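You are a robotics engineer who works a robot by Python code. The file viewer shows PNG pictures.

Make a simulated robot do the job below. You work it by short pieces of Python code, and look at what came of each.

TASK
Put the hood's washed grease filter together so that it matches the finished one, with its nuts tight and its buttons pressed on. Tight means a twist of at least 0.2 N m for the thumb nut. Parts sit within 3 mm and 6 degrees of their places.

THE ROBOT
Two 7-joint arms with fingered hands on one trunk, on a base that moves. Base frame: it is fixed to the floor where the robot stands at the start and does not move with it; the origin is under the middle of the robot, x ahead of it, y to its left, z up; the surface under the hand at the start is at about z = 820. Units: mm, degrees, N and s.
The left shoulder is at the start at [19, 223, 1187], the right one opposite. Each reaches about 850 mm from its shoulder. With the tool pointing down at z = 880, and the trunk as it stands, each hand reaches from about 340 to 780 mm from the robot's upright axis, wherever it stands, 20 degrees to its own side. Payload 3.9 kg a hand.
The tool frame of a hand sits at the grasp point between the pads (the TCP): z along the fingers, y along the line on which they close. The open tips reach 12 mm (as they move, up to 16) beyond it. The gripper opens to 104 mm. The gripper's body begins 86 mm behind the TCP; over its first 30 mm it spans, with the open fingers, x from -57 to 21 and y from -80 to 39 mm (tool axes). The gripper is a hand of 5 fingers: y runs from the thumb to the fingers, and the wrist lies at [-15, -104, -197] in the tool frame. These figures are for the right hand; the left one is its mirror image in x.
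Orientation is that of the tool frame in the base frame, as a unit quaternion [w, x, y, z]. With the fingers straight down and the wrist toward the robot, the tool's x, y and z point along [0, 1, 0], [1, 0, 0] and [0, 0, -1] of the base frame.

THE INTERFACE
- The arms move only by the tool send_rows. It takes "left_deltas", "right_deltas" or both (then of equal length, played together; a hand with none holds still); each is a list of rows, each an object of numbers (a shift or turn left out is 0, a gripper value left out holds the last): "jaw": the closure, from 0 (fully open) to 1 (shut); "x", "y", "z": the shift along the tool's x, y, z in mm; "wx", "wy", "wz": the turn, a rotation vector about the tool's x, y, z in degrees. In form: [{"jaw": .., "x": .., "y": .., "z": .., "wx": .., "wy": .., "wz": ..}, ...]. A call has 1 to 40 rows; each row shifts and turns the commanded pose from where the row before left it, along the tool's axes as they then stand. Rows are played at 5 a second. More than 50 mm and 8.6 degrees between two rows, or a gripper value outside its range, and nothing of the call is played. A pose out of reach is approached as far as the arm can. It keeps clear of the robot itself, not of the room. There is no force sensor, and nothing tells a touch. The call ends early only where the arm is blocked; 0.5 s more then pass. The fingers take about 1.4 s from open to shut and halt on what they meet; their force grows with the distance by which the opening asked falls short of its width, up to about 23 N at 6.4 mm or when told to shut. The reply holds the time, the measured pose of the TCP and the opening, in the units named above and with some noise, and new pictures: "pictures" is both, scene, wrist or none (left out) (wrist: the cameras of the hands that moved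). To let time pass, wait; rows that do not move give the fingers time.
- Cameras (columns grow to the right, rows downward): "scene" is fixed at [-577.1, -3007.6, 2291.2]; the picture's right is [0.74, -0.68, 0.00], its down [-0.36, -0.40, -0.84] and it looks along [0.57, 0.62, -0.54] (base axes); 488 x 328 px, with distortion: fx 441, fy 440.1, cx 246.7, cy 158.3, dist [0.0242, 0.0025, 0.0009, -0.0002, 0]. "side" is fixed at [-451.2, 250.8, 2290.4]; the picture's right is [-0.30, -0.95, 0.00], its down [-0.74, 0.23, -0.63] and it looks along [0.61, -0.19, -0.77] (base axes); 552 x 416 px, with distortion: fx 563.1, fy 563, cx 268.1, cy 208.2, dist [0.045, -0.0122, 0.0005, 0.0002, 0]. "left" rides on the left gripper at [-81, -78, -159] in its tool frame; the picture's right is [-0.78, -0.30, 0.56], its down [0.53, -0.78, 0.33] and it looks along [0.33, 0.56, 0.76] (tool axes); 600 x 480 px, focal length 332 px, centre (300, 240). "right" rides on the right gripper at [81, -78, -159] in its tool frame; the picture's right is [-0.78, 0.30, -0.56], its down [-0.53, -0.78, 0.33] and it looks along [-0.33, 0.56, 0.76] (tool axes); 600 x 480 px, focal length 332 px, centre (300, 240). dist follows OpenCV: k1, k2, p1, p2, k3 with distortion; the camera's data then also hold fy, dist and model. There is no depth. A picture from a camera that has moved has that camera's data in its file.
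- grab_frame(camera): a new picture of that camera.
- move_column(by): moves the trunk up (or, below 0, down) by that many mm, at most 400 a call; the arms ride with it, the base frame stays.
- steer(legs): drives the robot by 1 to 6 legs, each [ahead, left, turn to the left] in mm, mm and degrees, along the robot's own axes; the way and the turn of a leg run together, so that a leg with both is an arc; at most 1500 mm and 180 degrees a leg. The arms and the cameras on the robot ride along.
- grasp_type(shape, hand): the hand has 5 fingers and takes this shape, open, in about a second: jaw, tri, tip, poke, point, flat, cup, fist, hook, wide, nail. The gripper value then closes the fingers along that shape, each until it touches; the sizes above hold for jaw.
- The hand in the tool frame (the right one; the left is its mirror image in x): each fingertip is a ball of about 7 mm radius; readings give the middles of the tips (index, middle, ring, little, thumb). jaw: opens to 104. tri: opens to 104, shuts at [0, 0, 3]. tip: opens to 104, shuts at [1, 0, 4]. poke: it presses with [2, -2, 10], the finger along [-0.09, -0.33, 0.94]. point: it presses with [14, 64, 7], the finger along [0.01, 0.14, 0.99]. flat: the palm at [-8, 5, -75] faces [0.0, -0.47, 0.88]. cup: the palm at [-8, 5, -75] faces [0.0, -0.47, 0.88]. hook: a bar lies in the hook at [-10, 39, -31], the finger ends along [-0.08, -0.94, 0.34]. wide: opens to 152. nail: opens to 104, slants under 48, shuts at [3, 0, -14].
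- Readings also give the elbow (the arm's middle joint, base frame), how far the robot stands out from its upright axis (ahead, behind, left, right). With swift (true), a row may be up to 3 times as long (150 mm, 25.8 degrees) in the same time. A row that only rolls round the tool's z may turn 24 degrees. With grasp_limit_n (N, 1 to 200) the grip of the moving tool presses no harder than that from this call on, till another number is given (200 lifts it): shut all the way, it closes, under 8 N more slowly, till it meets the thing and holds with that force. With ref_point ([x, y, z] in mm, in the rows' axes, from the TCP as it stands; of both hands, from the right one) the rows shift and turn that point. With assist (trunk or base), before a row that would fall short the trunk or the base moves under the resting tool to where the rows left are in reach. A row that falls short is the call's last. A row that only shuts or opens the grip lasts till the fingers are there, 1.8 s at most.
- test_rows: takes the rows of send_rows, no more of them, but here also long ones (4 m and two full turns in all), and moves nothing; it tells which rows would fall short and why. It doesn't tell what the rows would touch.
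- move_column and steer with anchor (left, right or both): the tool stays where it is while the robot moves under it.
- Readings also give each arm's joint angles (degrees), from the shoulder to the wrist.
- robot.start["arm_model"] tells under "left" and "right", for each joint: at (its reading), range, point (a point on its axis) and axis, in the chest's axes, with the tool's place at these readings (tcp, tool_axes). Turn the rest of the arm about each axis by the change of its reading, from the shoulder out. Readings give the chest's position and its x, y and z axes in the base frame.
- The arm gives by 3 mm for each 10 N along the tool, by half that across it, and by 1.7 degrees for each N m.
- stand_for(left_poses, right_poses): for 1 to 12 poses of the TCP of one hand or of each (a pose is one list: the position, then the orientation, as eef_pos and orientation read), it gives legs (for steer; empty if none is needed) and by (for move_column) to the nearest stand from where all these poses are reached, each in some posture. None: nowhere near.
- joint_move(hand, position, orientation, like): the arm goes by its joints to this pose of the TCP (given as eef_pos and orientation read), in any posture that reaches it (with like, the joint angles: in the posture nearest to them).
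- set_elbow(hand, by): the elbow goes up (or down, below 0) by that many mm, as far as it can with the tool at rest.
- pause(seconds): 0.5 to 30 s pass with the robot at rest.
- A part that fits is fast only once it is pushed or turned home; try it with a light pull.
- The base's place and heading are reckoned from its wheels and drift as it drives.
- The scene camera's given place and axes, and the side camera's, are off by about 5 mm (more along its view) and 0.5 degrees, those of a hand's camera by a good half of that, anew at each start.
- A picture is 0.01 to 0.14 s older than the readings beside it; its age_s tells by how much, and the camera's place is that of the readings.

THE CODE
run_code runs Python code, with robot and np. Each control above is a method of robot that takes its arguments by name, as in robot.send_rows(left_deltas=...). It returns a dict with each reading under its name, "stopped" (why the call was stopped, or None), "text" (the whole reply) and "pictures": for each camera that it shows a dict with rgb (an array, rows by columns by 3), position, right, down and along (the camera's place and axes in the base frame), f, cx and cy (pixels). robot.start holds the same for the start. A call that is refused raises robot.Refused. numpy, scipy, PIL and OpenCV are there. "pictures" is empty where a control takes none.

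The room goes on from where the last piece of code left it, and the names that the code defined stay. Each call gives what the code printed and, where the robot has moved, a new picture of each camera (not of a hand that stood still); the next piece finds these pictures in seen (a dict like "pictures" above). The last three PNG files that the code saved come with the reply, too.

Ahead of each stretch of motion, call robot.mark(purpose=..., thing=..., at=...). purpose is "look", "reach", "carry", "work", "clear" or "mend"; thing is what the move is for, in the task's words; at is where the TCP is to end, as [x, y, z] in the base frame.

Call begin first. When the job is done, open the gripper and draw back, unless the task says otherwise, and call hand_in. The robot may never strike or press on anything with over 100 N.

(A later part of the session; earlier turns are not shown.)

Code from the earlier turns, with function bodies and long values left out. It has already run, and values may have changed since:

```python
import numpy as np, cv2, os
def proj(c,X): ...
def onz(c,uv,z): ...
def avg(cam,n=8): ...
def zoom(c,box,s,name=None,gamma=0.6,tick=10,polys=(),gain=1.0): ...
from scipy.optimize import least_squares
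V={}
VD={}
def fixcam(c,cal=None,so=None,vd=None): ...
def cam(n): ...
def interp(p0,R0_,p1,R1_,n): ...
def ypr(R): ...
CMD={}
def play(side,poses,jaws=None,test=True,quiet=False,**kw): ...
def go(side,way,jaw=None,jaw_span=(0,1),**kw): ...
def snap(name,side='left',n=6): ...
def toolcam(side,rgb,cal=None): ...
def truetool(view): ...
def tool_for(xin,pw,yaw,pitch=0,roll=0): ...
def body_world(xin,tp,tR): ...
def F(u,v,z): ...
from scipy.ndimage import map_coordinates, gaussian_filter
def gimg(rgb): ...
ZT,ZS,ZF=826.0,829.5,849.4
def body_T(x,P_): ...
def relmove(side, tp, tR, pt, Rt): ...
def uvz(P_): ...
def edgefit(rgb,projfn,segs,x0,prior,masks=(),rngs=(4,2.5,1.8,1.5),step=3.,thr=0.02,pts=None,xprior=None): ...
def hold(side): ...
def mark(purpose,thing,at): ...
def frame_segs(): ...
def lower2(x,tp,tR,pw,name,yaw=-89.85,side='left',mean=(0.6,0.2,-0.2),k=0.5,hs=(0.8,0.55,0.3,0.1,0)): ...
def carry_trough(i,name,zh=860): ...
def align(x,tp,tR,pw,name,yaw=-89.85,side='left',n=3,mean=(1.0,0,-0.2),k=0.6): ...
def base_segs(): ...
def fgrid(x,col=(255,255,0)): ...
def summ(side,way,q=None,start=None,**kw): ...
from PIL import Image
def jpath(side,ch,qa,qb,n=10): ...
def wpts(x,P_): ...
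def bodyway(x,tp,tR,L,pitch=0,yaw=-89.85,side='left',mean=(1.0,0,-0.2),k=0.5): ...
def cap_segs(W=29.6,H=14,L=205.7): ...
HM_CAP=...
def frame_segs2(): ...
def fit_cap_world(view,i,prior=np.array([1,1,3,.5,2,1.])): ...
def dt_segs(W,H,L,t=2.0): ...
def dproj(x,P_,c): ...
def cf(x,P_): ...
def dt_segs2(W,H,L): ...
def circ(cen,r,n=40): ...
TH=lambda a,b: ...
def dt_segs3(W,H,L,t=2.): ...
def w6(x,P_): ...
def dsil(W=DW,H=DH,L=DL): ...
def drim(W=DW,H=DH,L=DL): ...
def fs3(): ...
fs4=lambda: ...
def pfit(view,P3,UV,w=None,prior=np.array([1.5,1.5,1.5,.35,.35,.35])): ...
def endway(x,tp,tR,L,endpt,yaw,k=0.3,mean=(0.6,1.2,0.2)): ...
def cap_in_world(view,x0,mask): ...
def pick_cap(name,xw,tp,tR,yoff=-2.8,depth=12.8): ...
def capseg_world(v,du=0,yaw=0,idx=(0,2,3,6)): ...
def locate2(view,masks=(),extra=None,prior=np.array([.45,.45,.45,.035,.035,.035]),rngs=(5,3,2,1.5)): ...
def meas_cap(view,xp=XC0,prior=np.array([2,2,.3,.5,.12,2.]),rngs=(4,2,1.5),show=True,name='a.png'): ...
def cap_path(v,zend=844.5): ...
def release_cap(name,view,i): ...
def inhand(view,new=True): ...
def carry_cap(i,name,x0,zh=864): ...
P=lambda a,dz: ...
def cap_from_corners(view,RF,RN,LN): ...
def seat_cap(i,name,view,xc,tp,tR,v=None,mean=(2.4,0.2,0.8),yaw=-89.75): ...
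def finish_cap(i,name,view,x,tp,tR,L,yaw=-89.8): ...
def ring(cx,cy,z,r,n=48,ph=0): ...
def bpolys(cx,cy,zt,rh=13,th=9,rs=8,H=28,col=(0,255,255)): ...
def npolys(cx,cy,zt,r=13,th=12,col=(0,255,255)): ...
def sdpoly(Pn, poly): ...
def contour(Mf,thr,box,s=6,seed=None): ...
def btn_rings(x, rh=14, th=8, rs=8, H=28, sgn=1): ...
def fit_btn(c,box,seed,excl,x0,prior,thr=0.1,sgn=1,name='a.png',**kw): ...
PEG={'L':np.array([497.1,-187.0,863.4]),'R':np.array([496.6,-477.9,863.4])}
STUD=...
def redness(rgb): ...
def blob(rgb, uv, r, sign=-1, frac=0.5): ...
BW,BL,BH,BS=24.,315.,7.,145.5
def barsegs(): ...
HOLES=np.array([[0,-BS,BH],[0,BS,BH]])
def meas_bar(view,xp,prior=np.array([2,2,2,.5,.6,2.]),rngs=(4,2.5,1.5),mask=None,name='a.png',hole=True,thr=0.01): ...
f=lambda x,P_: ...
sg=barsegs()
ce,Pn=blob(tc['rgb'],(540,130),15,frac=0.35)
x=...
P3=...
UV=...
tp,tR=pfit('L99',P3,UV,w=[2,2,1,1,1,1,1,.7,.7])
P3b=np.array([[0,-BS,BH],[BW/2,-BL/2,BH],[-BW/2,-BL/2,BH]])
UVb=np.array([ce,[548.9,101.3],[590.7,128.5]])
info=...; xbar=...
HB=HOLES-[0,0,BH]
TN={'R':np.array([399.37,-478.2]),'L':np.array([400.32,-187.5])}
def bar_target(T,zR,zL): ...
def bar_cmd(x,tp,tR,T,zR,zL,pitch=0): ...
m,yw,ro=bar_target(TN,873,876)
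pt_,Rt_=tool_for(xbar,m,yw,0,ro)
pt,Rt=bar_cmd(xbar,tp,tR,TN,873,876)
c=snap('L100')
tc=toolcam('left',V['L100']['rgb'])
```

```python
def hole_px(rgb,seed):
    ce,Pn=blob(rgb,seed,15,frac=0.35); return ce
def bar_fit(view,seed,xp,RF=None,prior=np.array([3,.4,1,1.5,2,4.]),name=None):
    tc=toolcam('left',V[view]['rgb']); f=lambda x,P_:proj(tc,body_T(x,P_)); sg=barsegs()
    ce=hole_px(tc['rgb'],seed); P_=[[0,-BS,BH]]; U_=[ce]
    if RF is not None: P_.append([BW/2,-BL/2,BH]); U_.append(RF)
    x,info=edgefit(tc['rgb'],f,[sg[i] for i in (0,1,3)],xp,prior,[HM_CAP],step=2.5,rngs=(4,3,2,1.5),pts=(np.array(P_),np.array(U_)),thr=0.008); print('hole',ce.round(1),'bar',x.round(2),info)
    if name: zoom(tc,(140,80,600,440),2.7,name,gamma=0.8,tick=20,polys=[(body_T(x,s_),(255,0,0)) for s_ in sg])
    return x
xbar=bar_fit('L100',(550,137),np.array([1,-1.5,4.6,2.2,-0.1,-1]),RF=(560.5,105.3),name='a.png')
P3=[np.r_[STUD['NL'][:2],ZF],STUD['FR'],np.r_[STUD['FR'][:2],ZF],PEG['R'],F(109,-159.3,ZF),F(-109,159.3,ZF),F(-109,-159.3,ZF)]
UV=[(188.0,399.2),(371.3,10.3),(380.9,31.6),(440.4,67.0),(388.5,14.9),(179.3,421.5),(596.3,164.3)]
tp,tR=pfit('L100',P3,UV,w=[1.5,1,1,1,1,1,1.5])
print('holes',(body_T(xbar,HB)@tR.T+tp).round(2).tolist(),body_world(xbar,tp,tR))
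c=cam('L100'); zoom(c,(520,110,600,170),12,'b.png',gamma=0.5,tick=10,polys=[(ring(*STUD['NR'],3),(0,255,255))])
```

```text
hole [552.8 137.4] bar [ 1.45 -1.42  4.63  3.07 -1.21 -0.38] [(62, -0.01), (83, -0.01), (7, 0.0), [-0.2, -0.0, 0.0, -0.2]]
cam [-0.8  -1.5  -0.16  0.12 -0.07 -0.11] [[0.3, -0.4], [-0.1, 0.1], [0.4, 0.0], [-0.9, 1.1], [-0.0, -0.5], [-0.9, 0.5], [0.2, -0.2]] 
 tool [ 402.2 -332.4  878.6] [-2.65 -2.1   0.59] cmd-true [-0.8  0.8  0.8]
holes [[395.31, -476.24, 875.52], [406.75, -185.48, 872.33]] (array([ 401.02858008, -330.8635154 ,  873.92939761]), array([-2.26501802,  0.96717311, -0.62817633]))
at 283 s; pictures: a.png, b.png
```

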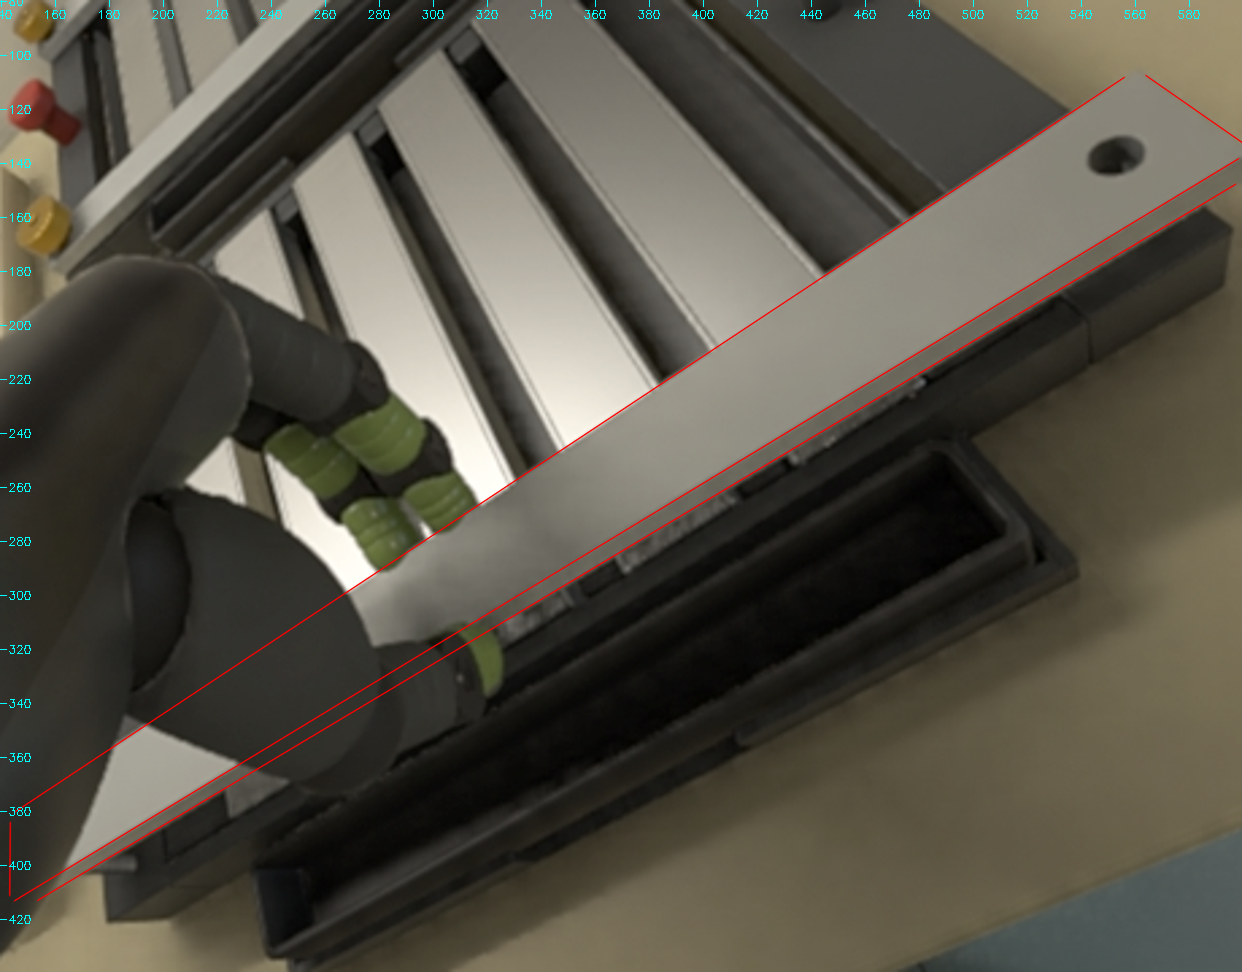

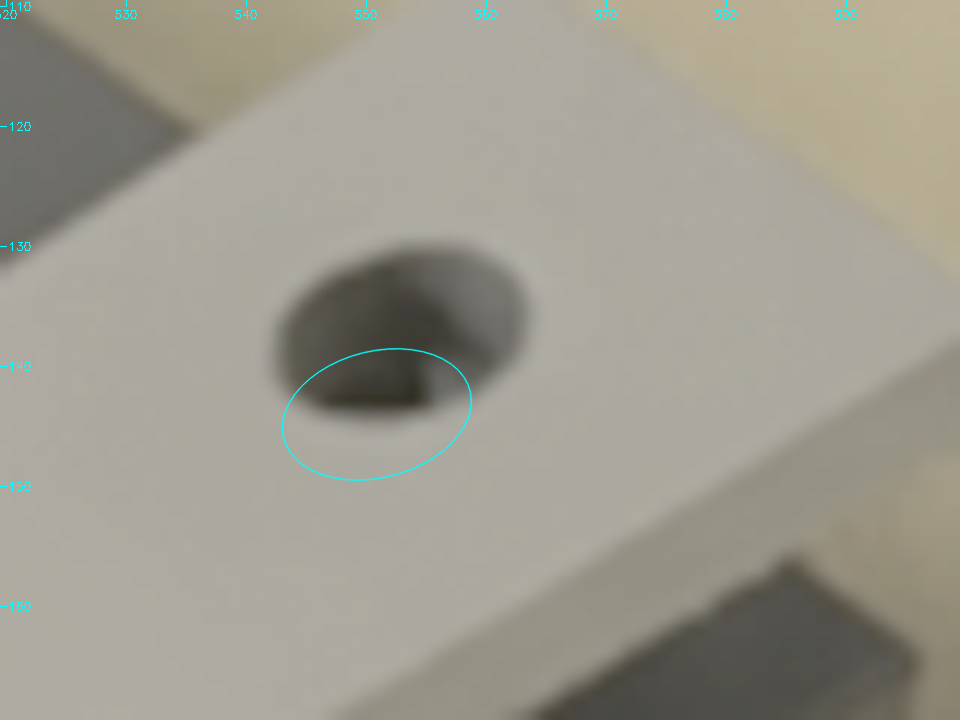

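```python
pt,Rt=bar_cmd(xbar,tp,tR,TN,873.8,883.5); print(pt.round(1),ypr(Rt).round(2))
mark('carry','clamp bar',pt-[0,0,18])
p,R=hold('left'); ps=interp(p,R,pt,Rt,5); ps=[ps[0],ps[1],ps[2],ps[3],ps[4]] if len(ps)==5 else ps
print([p_.round(1).tolist() for p_,_ in ps])
r=play('left',ps,[1.0]*len(ps),grasp_limit_n=200)
c=snap('L101'); tc=toolcam('left',V['L101']['rgb'])
zoom(c,(490,85,600,220),8,'a.png',gamma=0.7,tick=10); zoom(c,(145,335,265,450),9,'b.png',gamma=0.7,tick=10); zoom(c,(350,0,490,125),8,'c.png',gamma=0.7,tick=10)
```

```text
[ 400.2 -333.7  884.1] [-0.44 -3.16  2.69]
[[401.2, -332.0, 880.3], [400.9, -332.5, 881.3], [400.7, -332.9, 882.2], [400.4, -333.3, 883.1], [400.2, -333.7, 884.1]]
t 284.2 stop None | cmd [ 400.2 -333.7  884.1] [-0.4 -3.2  2.7] | cam-tcp [ 398.3 -334.2  882.9] [-0.88 -3.42  2.99] | read [397.9, -333.5, 881.7] gap 16.7
   q [34.5, -0.9, -53.3, 106.7, -14.8, -115.0, 61.6] elbow [257.7, -65.3, 923.2] chest z 1188.4 tips [[-9.7, 15.3, 3.3], [9.7, 15.7, 4.5], [24.9, -3.9, -64.5], [36.0, -5.9, -69.3], [2.2, -16.7, 2.8]]
   !! left joints allow a turn about the tool's z of [260.0, 0.0]
at 284 s; pictures: scene, left, side, a.png, b.png, c.png
```

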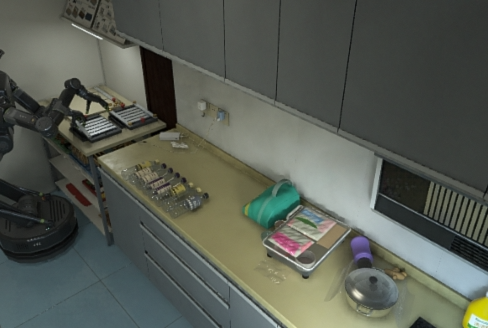

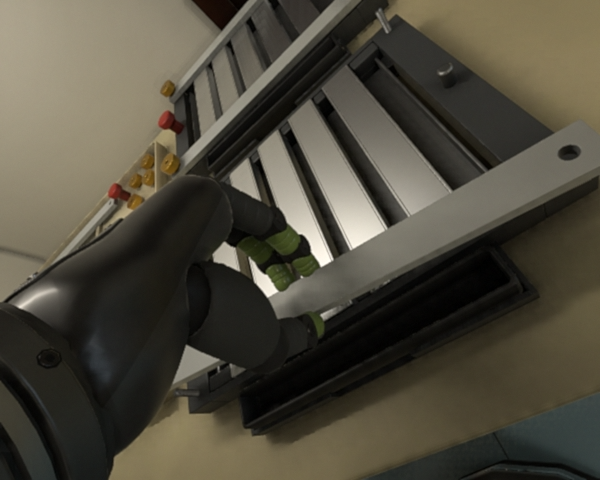

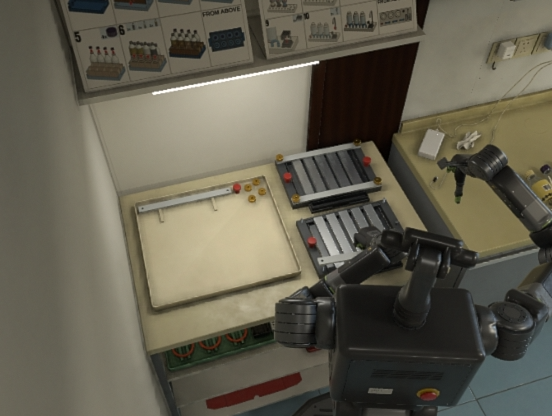

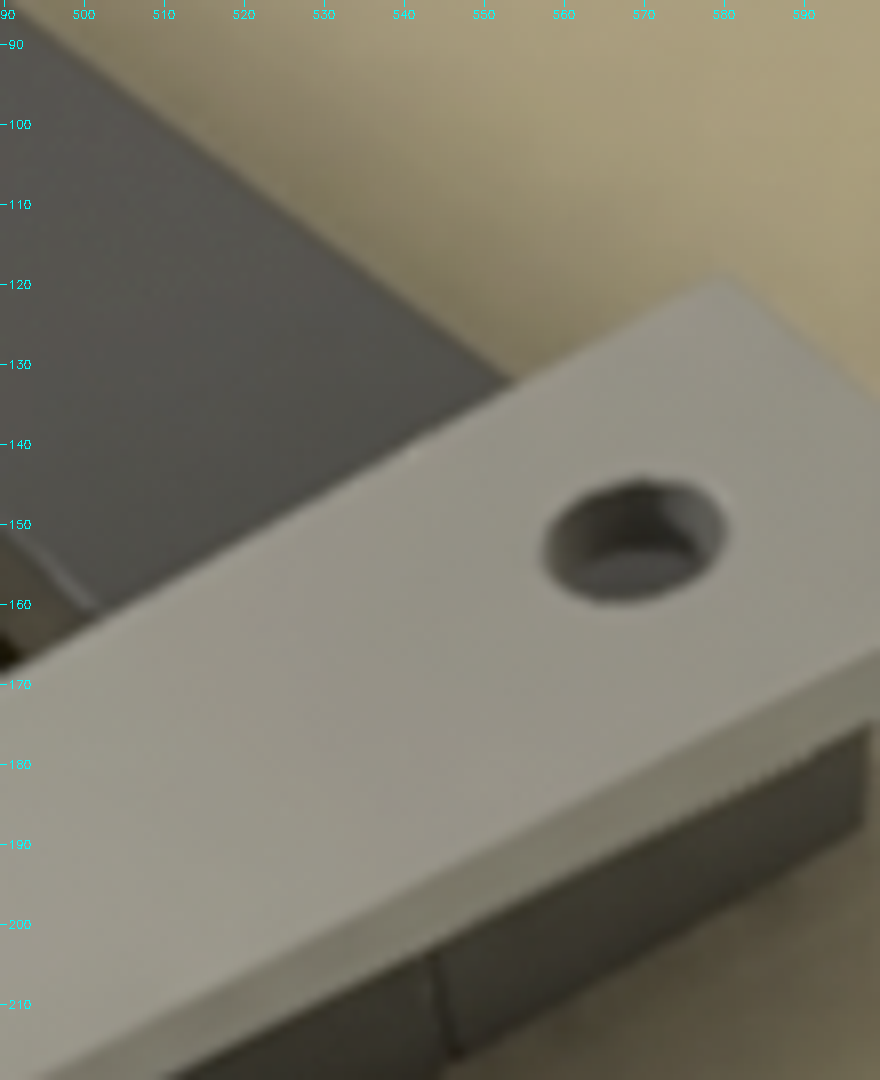

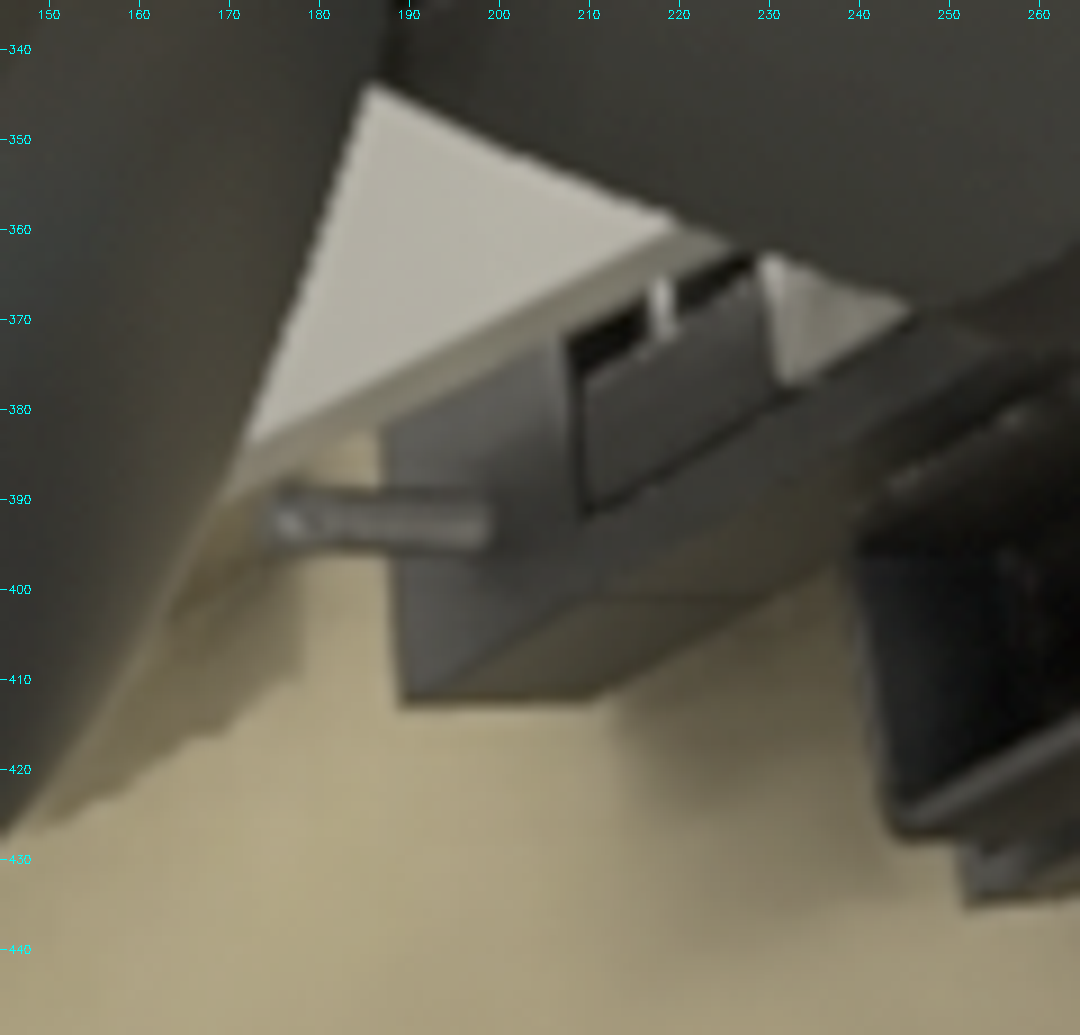

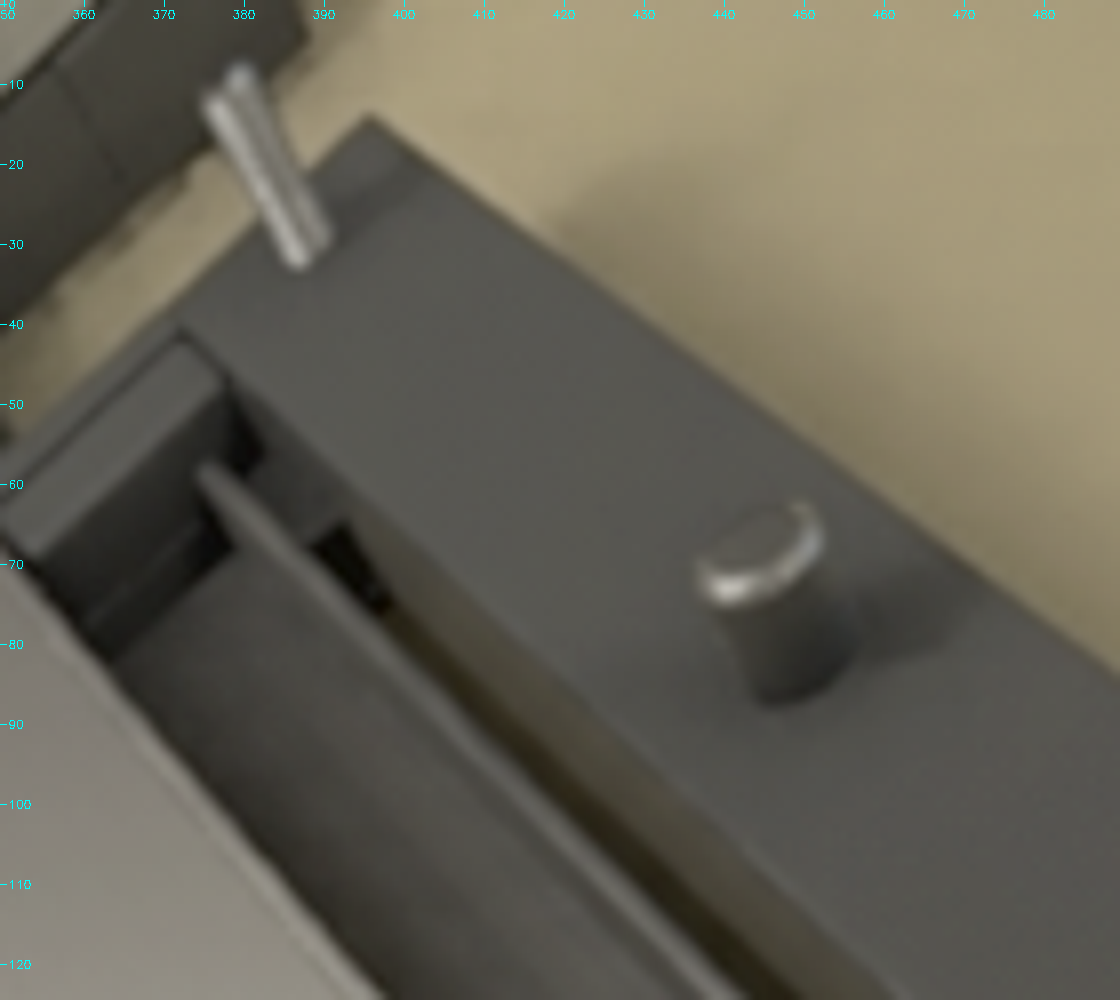

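```python
xbar=bar_fit('L101',(568,150),np.array([1,-1.5,4.6,2.5,-0.5,3]),RF=(579.7,118.3),name='a.png')
P3=[STUD['NL'],np.r_[STUD['NL'][:2],ZF],STUD['FR'],np.r_[STUD['FR'][:2],ZF],PEG['R'],F(109,-159.3,ZF),F(-109,159.3,ZF),F(-109,-159.3,826)]
UV=[(176.3,392.6),(197.0,392.6),(377.8,10.0),(387.8,30.8),(444.3,67.3),(395.8,13.4),(188.8,413.5),(597.5,187.5)]
tp,tR=pfit('L101',P3,UV,w=[1.5,1.5,1,1,1,1,1,.3])
print('holes',(body_T(xbar,HB)@tR.T+tp).round(2).tolist(),body_world(xbar,tp,tR))
ims=[zoom(cam(v),(250,225,350,345),4,None,gamma=0.7,tick=20) for v in ('L97','L98','L99','L100','L101')]
Image.fromarray(np.vstack([np.hstack(ims[:3]),np.hstack(ims[3:]+[ims[0]*0])])).save('b.png')
```

```text
hole [568.7 152.2] bar [ 1.83 -1.5   4.92  3.27 -1.52  3.71] [(60, 0.04), (75, -0.01), (3, 0.04), [-0.4, -0.0, 0.2, -0.2]]
cam [-1.11 -0.46  1.24 -0.19 -0.17 -0.34] [[-0.8, -0.6], [1.0, -0.0], [-0.3, 0.1], [0.6, -0.0], [-0.5, 0.5], [0.0, -0.4], [-0.2, 1.0], [1.5, -0.0]] 
 tool [ 400.1 -333.7  882.8] [-1.3  -3.34  3.01] cmd-true [ 0.1 -0.   1.3]
holes [[386.54, -476.52, 873.85], [411.3, -186.69, 881.98]] (array([ 398.92331499, -331.60392132,  877.91337536]), array([-4.8802087 ,  0.07787167,  1.60015784]))
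at 284 s; pictures: a.png, b.png
```

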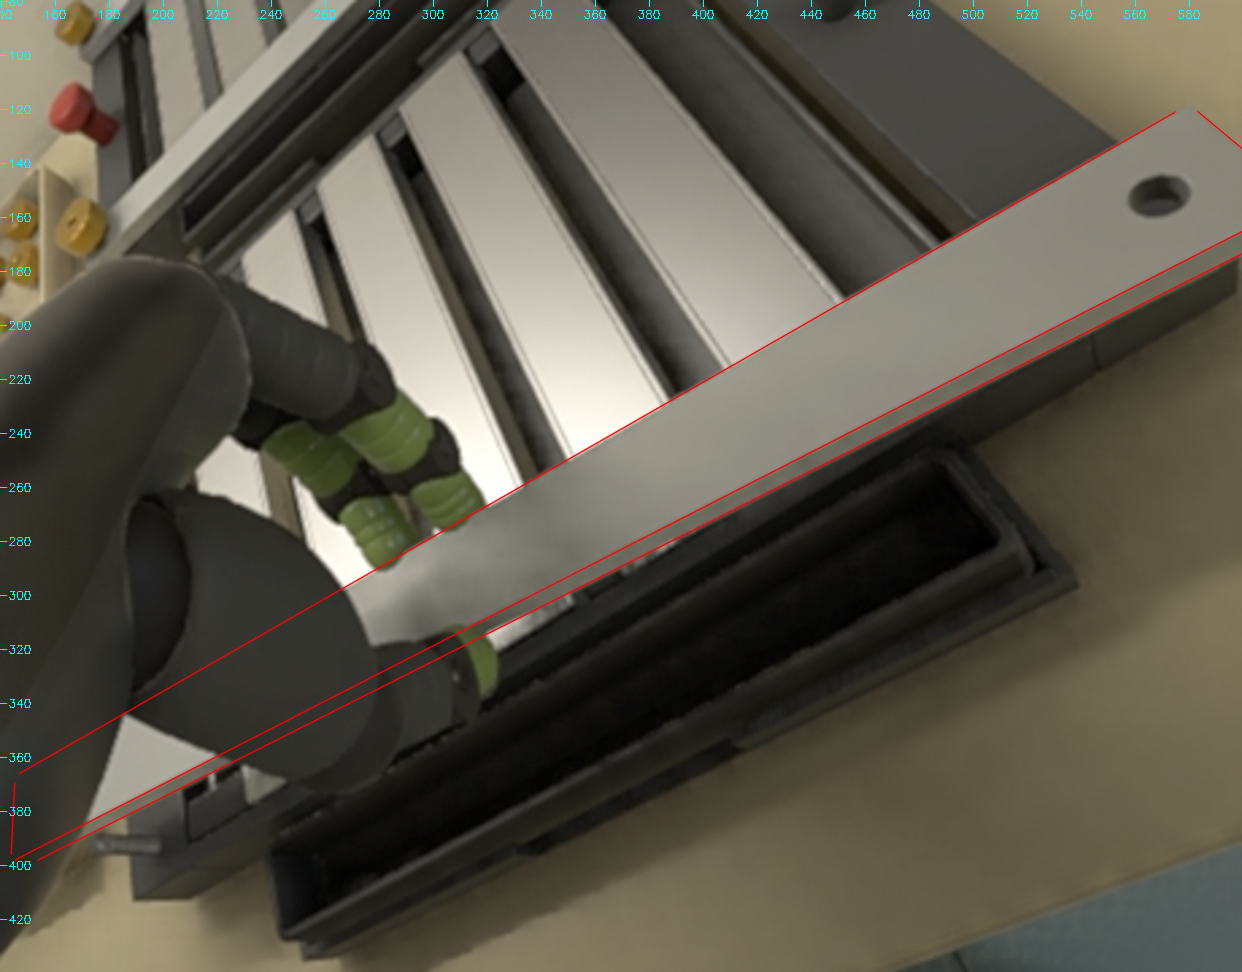

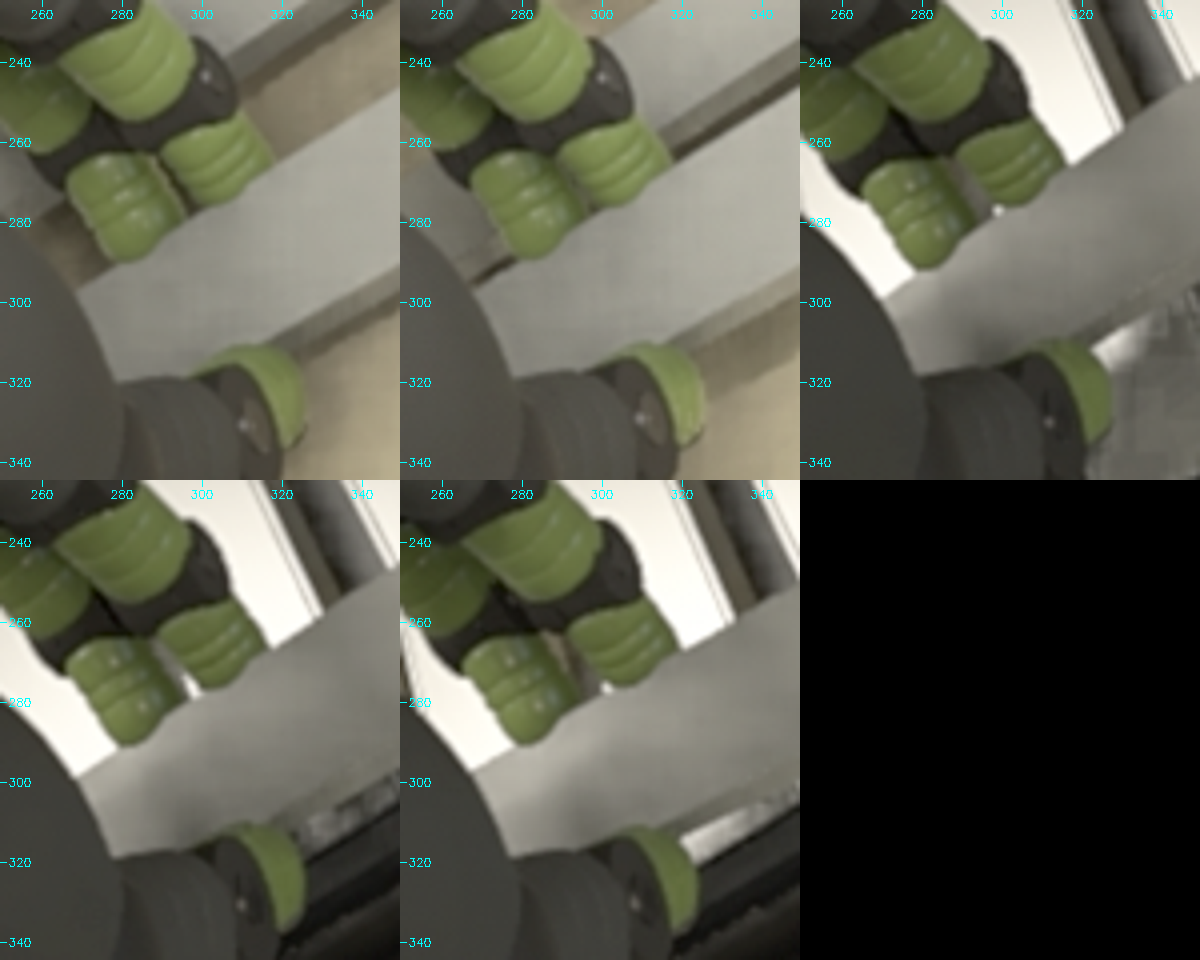

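```python
seed=np.array([568,150.])
for i in range(3):
    r=robot.pause(seconds=0.5); c=avg('left',2); 
    g=c['rgb'].astype(float).mean(-1); g=gaussian_filter(g,2.5)
    try:
        ce=hole_px(c['rgb'],seed); print(r['t'],ce.round(1),r['left_finger_gap']); seed=ce-[1,1]
    except Exception as e: print(e)
    if i==0: ims=[]
    ims.append(zoom(c,(500,95,600,195),4,None,gamma=0.7,tick=20))
Image.fromarray(np.hstack(ims)).save('a.png')
```

```text
284.7 [568.7 152.2] 16.7
285.2 [561.3 145.4] 16.2
285.7 [560.6 145.3] 16.0
at 286 s; pictures: scene, side, a.png
```

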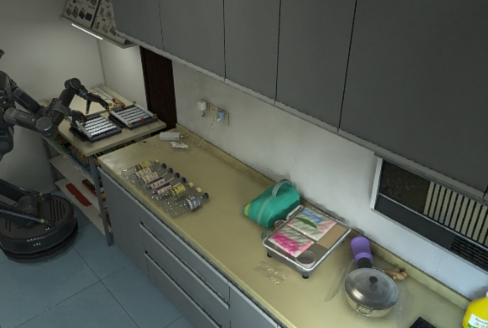

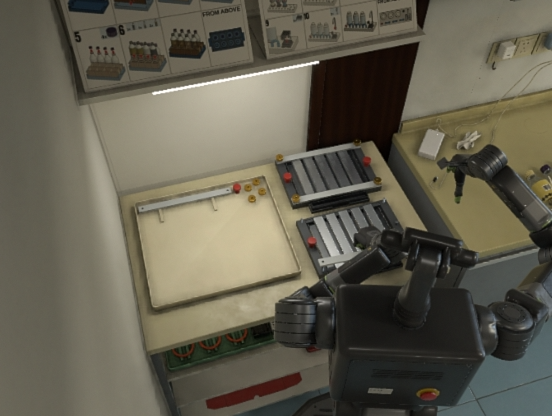

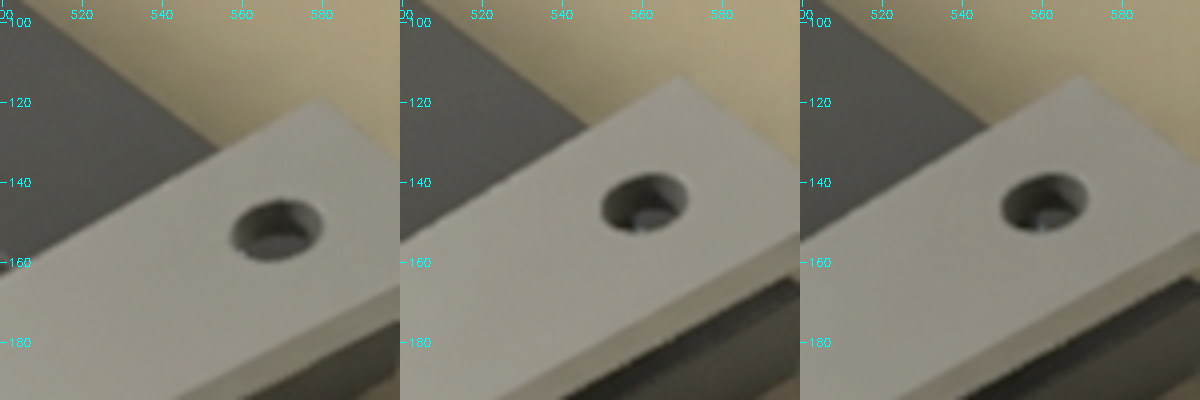

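```python
c=snap('L102'); LAST=r
xbar=bar_fit('L102',(559,143),np.array([1.5,-1.5,4.8,2.8,-1,1.5]),RF=(569.8,112.8),name='a.png')
VD['L102']=VD['L101']+0; 
print((np.array(V['L102']['position'])-V['L101']['position']).round(2))
tp,tR=pfit('L102',P3,UV,w=[1.5,1.5,1,1,1,1,1,.3])
print('holes',(body_T(xbar,HB)@tR.T+tp).round(2).tolist(),body_world(xbar,tp,tR))
c=cam('L102'); zoom(c,(520,110,600,190),12,'b.png',gamma=0.5,tick=10,polys=[(ring(*STUD['NR'],3),(0,255,255)),(np.array([F(-109,-100,ZF),F(-109,-159.3,ZF),F(-50,-159.3,ZF)]),(0,255,0))])
zoom(c,(145,335,265,450),8,'c.png',gamma=0.7,tick=10,polys=[(ring(*STUD['NL'],3),(0,255,255))])
```

```text
hole [560.6 145.3] bar [ 1.46 -1.35  4.82  3.3  -0.68  1.48] [(60, 0.01), (78, -0.03), (5, 0.34), [-0.5, 0.1, -0.3, 0.1]]
[ 0.4  0.2 -0.2]
cam [-0.97 -0.34  0.8  -0.17 -0.2  -0.36] [[-0.8, -0.5], [1.0, 0.0], [-0.3, 0.1], [0.6, -0.0], [-0.5, 0.5], [0.0, -0.4], [-0.2, 1.0], [1.5, -0.0]] 
 tool [ 400.1 -333.7  882.8] [-1.3  -3.35  3.01] cmd-true [ 0.1 -0.   1.3]
holes [[392.42, -477.19, 871.98], [405.73, -186.75, 884.01]] (array([ 399.07426652, -331.97027785,  877.995537  ]), array([-2.62346396,  0.02367673,  2.37055954]))
at 286 s; pictures: a.png, b.png, c.png
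```

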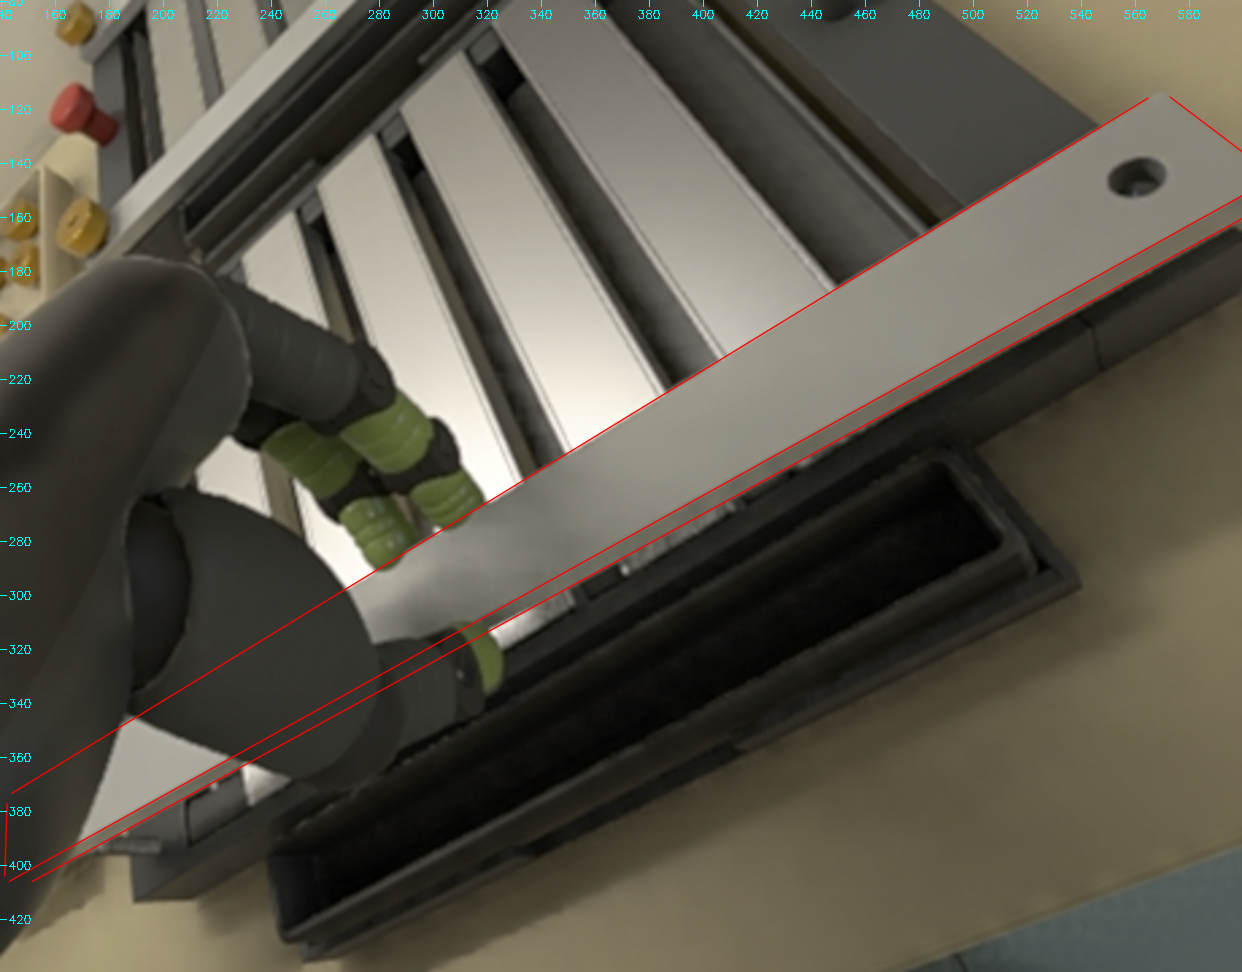

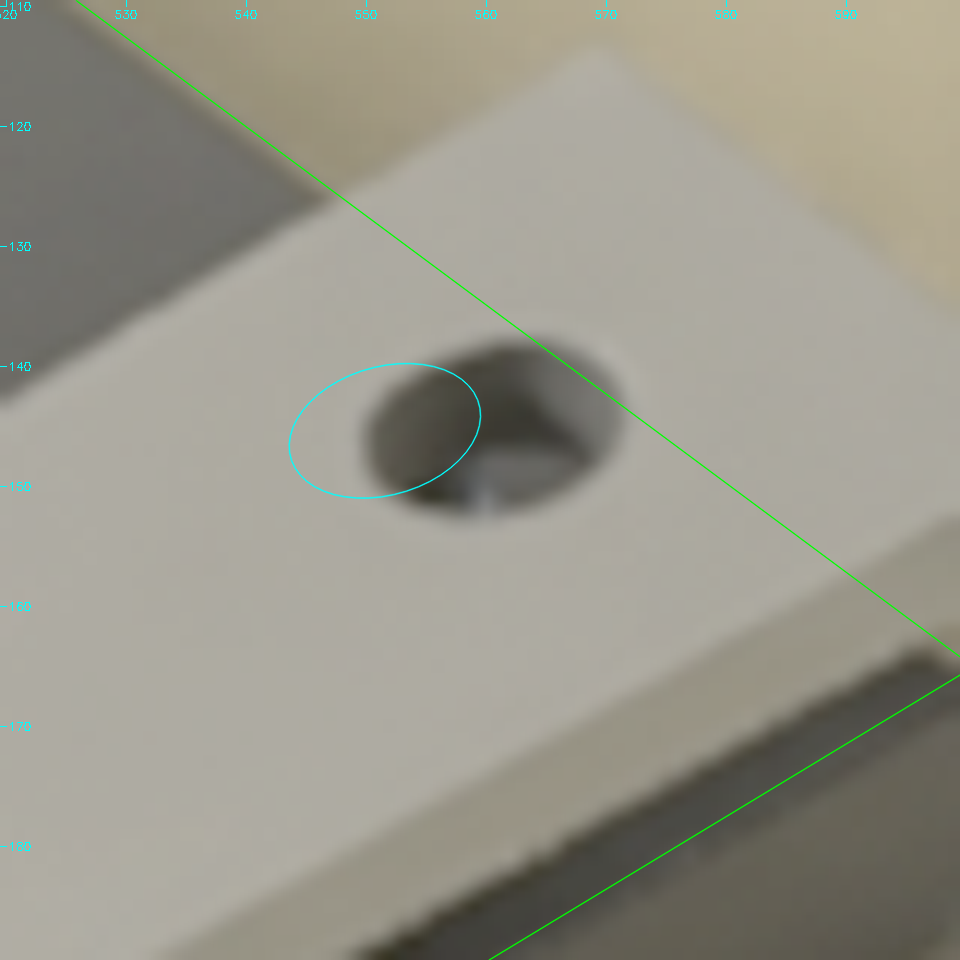

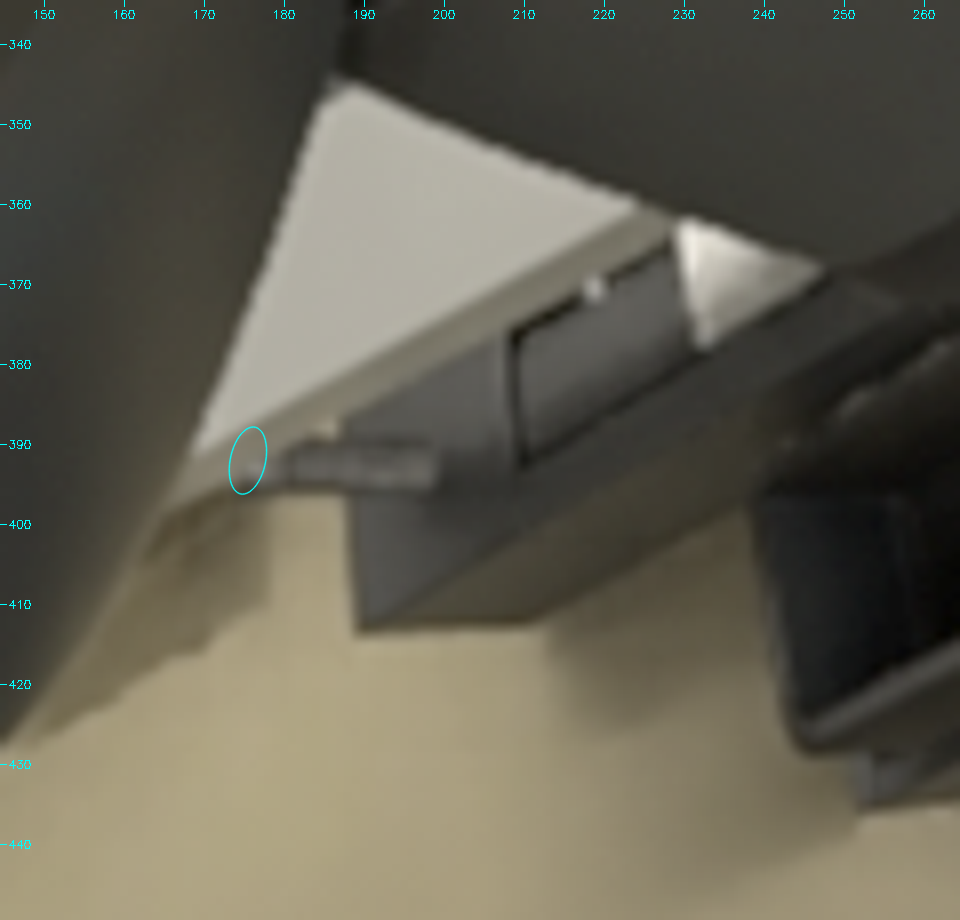

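```python
def track(v0,v1,feats,half=7,rng=6,prior=np.array([1.5,1.5,1.5,.35,.35,.35]),show=False):
    # feats: 3D points; patches round them in view v0 are found again in v1
    c0=cam(v0); VD[v1]=VD.get(v0,np.zeros(6))+0; c1=cam(v1); s=4
    g0=gimg(c0['rgb']).mean(-1).astype(np.float32); g1=gimg(c1['rgb']).mean(-1).astype(np.float32); P_=[];U_=[]
    def patch(g,c,X,h):
        # patch on the level plane through X, in pixels of view v0
        u0=proj(c0,np.array([X]))[0]; t=np.arange(-h*s,h*s+1)/s; uu,vv=np.meshgrid(u0[0]+t,u0[1]+t)
        cs=np.array([onz(c0,u0+d,X[2]) for d in ([-h,-h],[h,-h],[h,h],[-h,h])]); q=proj(c,cs).astype(np.float32)
        n=len(t); Hm=cv2.getPerspectiveTransform(np.float32([[0,0],[n-1,0],[n-1,n-1],[0,n-1]]),q)
        return cv2.warpPerspective(g,Hm,(n,n),flags=cv2.INTER_CUBIC|cv2.WARP_INVERSE_MAP,borderMode=cv2.BORDER_REPLICATE),Hm
    for X in feats:
        X=np.array(X,float); u1=proj(c1,np.array([X]))[0]
        if not (5<u1[0]<595 and 5<u1[1]<475): continue
        a,_=patch(g0,c0,X,half); b,Hm=patch(g1,c1,X,half+rng)
        m=cv2.matchTemplate(b,a,cv2.TM_CCOEFF_NORMED); j,i=np.unravel_index(m.argmax(),m.shape)
        if m.max()<0.85 or min(i,j)==0 or max(i,j)==m.shape[0]-1: continue
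        di=0.5*(m[j,i-1]-m[j,i+1])/(m[j,i-1]-2*m[j,i]+m[j,i+1]); dj=0.5*(m[j-1,i]-m[j+1,i])/(m[j-1,i]-2*m[j,i]+m[j+1,i])
        w=Hm@[i+di+half*s,j+dj+half*s,1]; P_.append(X); U_.append(w[:2]/w[2])
    P_=np.array(P_);U_=np.array(U_); x0=VD[v1]
    f=lambda x:np.r_[((proj(fixcam(V[v1],vd=x),P_)-U_)).ravel()/0.2,(x-x0)/prior]
    VD[v1]=least_squares(f,x0,loss='soft_l1').x; e=proj(cam(v1),P_)-U_; tp,tR=truetool(v1)
    print('tracked',len(P_),'of',len(feats),'rms',e.std().round(2),'max',np.abs(e).max().round(1),'tool',tp.round(2),ypr(tR).round(2),'cmd-true',(CMD[V[v1]['hand']][0]-tp).round(1))
    return tp,tR
c=cam('L102')
FE=[onz(c,u,z) for u,z in [((395.8,13.4),ZF),((372,40.5),ZF),((444.3,69),863.4),((188.8,413.5),ZF),((347,67),852),((321,90),852),((306,102),852),((282,121),852),((271,135),852),((252,152),852),((209,392.5),ZF),((531,291),843),((498,247),848),((252,435),840),((168,89),875),((167,121),877)]]
pt,Rt=bar_cmd(xbar,tp,tR,TN,872.4,884.4); print(pt.round(1),ypr(Rt).round(2))
p,R=hold('left'); ps=interp(p,R,pt,Rt,4)
mark('carry','clamp bar',pt-[0,0,18]); r=play('left',ps)
def bar_state(view,v0,xp,seed=None,name='a.png'):
    c=snap(view); tp,tR=track(v0,view,FE); tc=toolcam('left',V[view]['rgb'])
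    if seed is None:
        u=proj(tc,body_T(xp,HOLES[:1]))[0]; x0,y0=int(u[0])-22,int(u[1])-18
        g=tc['rgb'].astype(np.float32).mean(-1); k=np.zeros((27,33),np.float32); cv2.ellipse(k,((16,13),(30,22),-18),1,-1); cv2.ellipse(k,((16,13),(20,13),-18),-1.4,-1)
        m=cv2.filter2D(g,-1,k-k.mean()*(k!=0)*k.size/(k!=0).sum())[y0:y0+37,x0:min(x0+45,584)]; j,i=np.unravel_index(m.argmax(),m.shape); seed=(x0+i-1,y0+j-2)
    x=bar_fit(view,seed,xp)
    H_=body_T(x,HB)@tR.T+tp; print('holes',H_.round(2).tolist(),body_world(x,tp,tR)[1].round(2))
    c=cam(view); pol=[(ring(*STUD[k],3),(0,255,255)) for k in STUD]
    u=proj(c,body_T(x,HOLES[:1])@tR.T+tp)[0].astype(int); u[0]=min(u[0],560)
    Image.fromarray(np.hstack([zoom(c,(u[0]-40,u[1]-40,u[0]+40,u[1]+40),8,None,gamma=0.5,tick=10,polys=pol),zoom(c,(145,345,225,425),8,None,gamma=0.6,tick=10,polys=pol)])).save(name)
    return x,tp,tR,H_
xbar,tp,tR,H_=bar_state('L103','L102',xbar)
```

```text
[ 401.  -334.6  884.5] [ 2.   -3.18  2.68]
t 286.9 stop None | cmd [ 401.  -334.6  884.5] [ 2.  -3.2  2.7] | cam-tcp [ 398.2 -335.   883.1] [ 1.49 -3.48  2.88] | read [399.7, -333.9, 881.4] gap 16.7
   q [33.1, -3.1, -51.5, 105.4, -18.6, -115.3, 60.6] elbow [247.5, -74.7, 913.5] chest z 1188.4 tips [[-8.1, 14.8, 3.6], [9.8, 16.5, 2.7], [24.9, -3.9, -64.5], [36.0, -5.9, -69.3], [0.2, -16.9, 3.3]]
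   !! left joints allow a turn about the tool's z of [260.0, 0.0]
tracked 14 of 16 rms 0.15 max 0.6 tool [ 401.3  -334.45  883.14] [ 1.11 -3.37  3.03] cmd-true [-0.3 -0.1  1.3]
hole [559.2 150.7] bar [ 2.6  -1.35  5.16  3.08  0.23  1.66] [(61, -0.05), (78, 0.0), (6, 0.13), [-0.8, 0.2]]
holes [[399.27, -476.86, 869.67], [401.11, -186.35, 886.45]] [-0.38 -0.2   3.31]
at 287 s; pictures: scene, side, a.png
```

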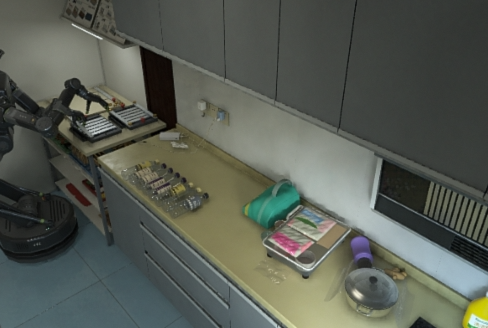

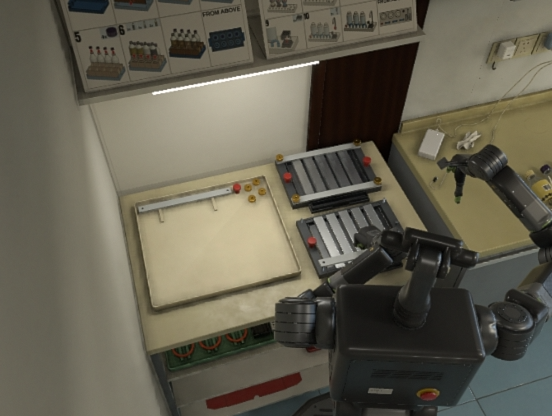

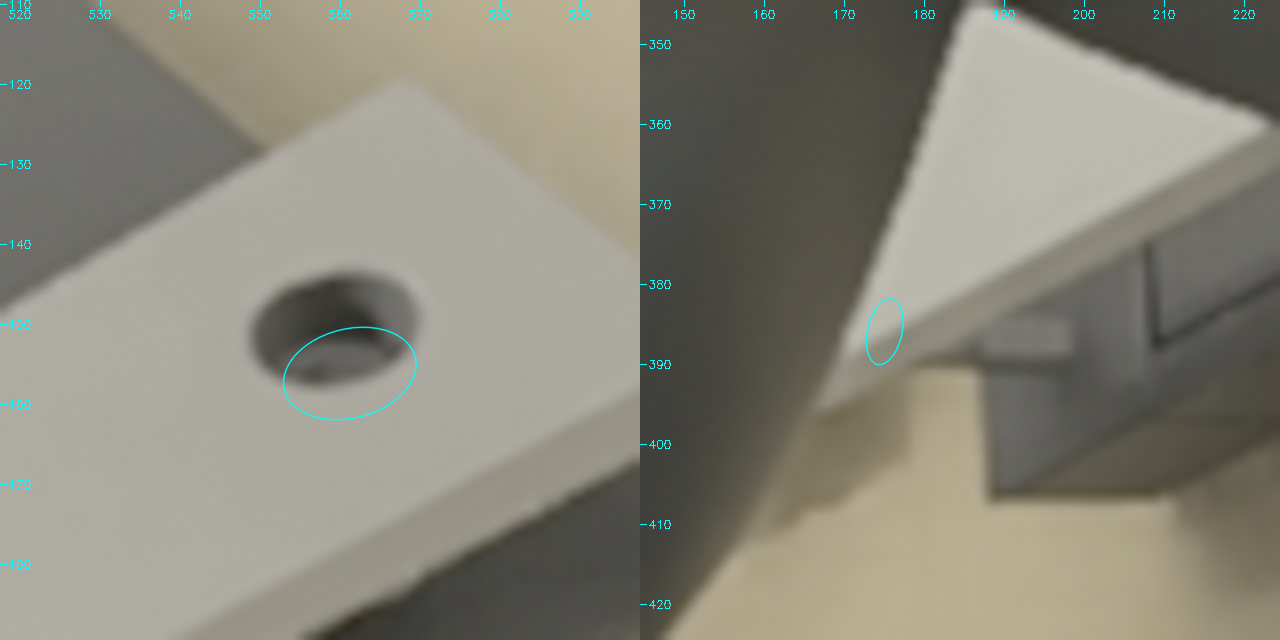

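```python
p,R=hold('left'); ps=[(p+[-0.2,-0.8,-1],R),(p+[-0.3,-1.0,-2.5],R),(p+[-0.3,-1.0,-4.5],R)]
r=play('left',ps)
xbar,tp,tR,H_=bar_state('L104','L103',xbar)
```

```text
t 287.8 stop None | cmd [ 400.7 -335.6  880. ] [ 2.  -3.2  2.7] | cam-tcp [ 399.1 -335.4  877.8] [ 1.64 -3.45  2.85] | read [399.4, -335.4, 878.8] gap 16.7
   q [33.5, -2.4, -52.7, 105.0, -17.5, -115.1, 62.4] elbow [250.6, -69.9, 912.4] chest z 1188.4 tips [[-8.1, 14.8, 3.6], [9.8, 16.5, 2.7], [24.9, -3.9, -64.5], [36.0, -5.9, -69.3], [0.2, -16.9, 3.3]]
   !! left joints allow a turn about the tool's z of [260.0, 0.0]
tracked 14 of 16 rms 0.21 max 0.8 tool [ 400.85 -335.46  878.49] [ 1.29 -3.56  2.92] cmd-true [-0.1 -0.1  1.5]
hole [558.9 145.3] bar [ 2.25 -1.32  5.21  2.86 -1.23  1.48] [(60, 0.02), (80, -0.01), (6, 0.13), [-0.7, 0.2]]
holes [[399.65, -478.41, 868.91], [399.92, -187.54, 877.74]] [-0.07 -0.65  1.74]
at 288 s; pictures: scene, left, side, a.png
```

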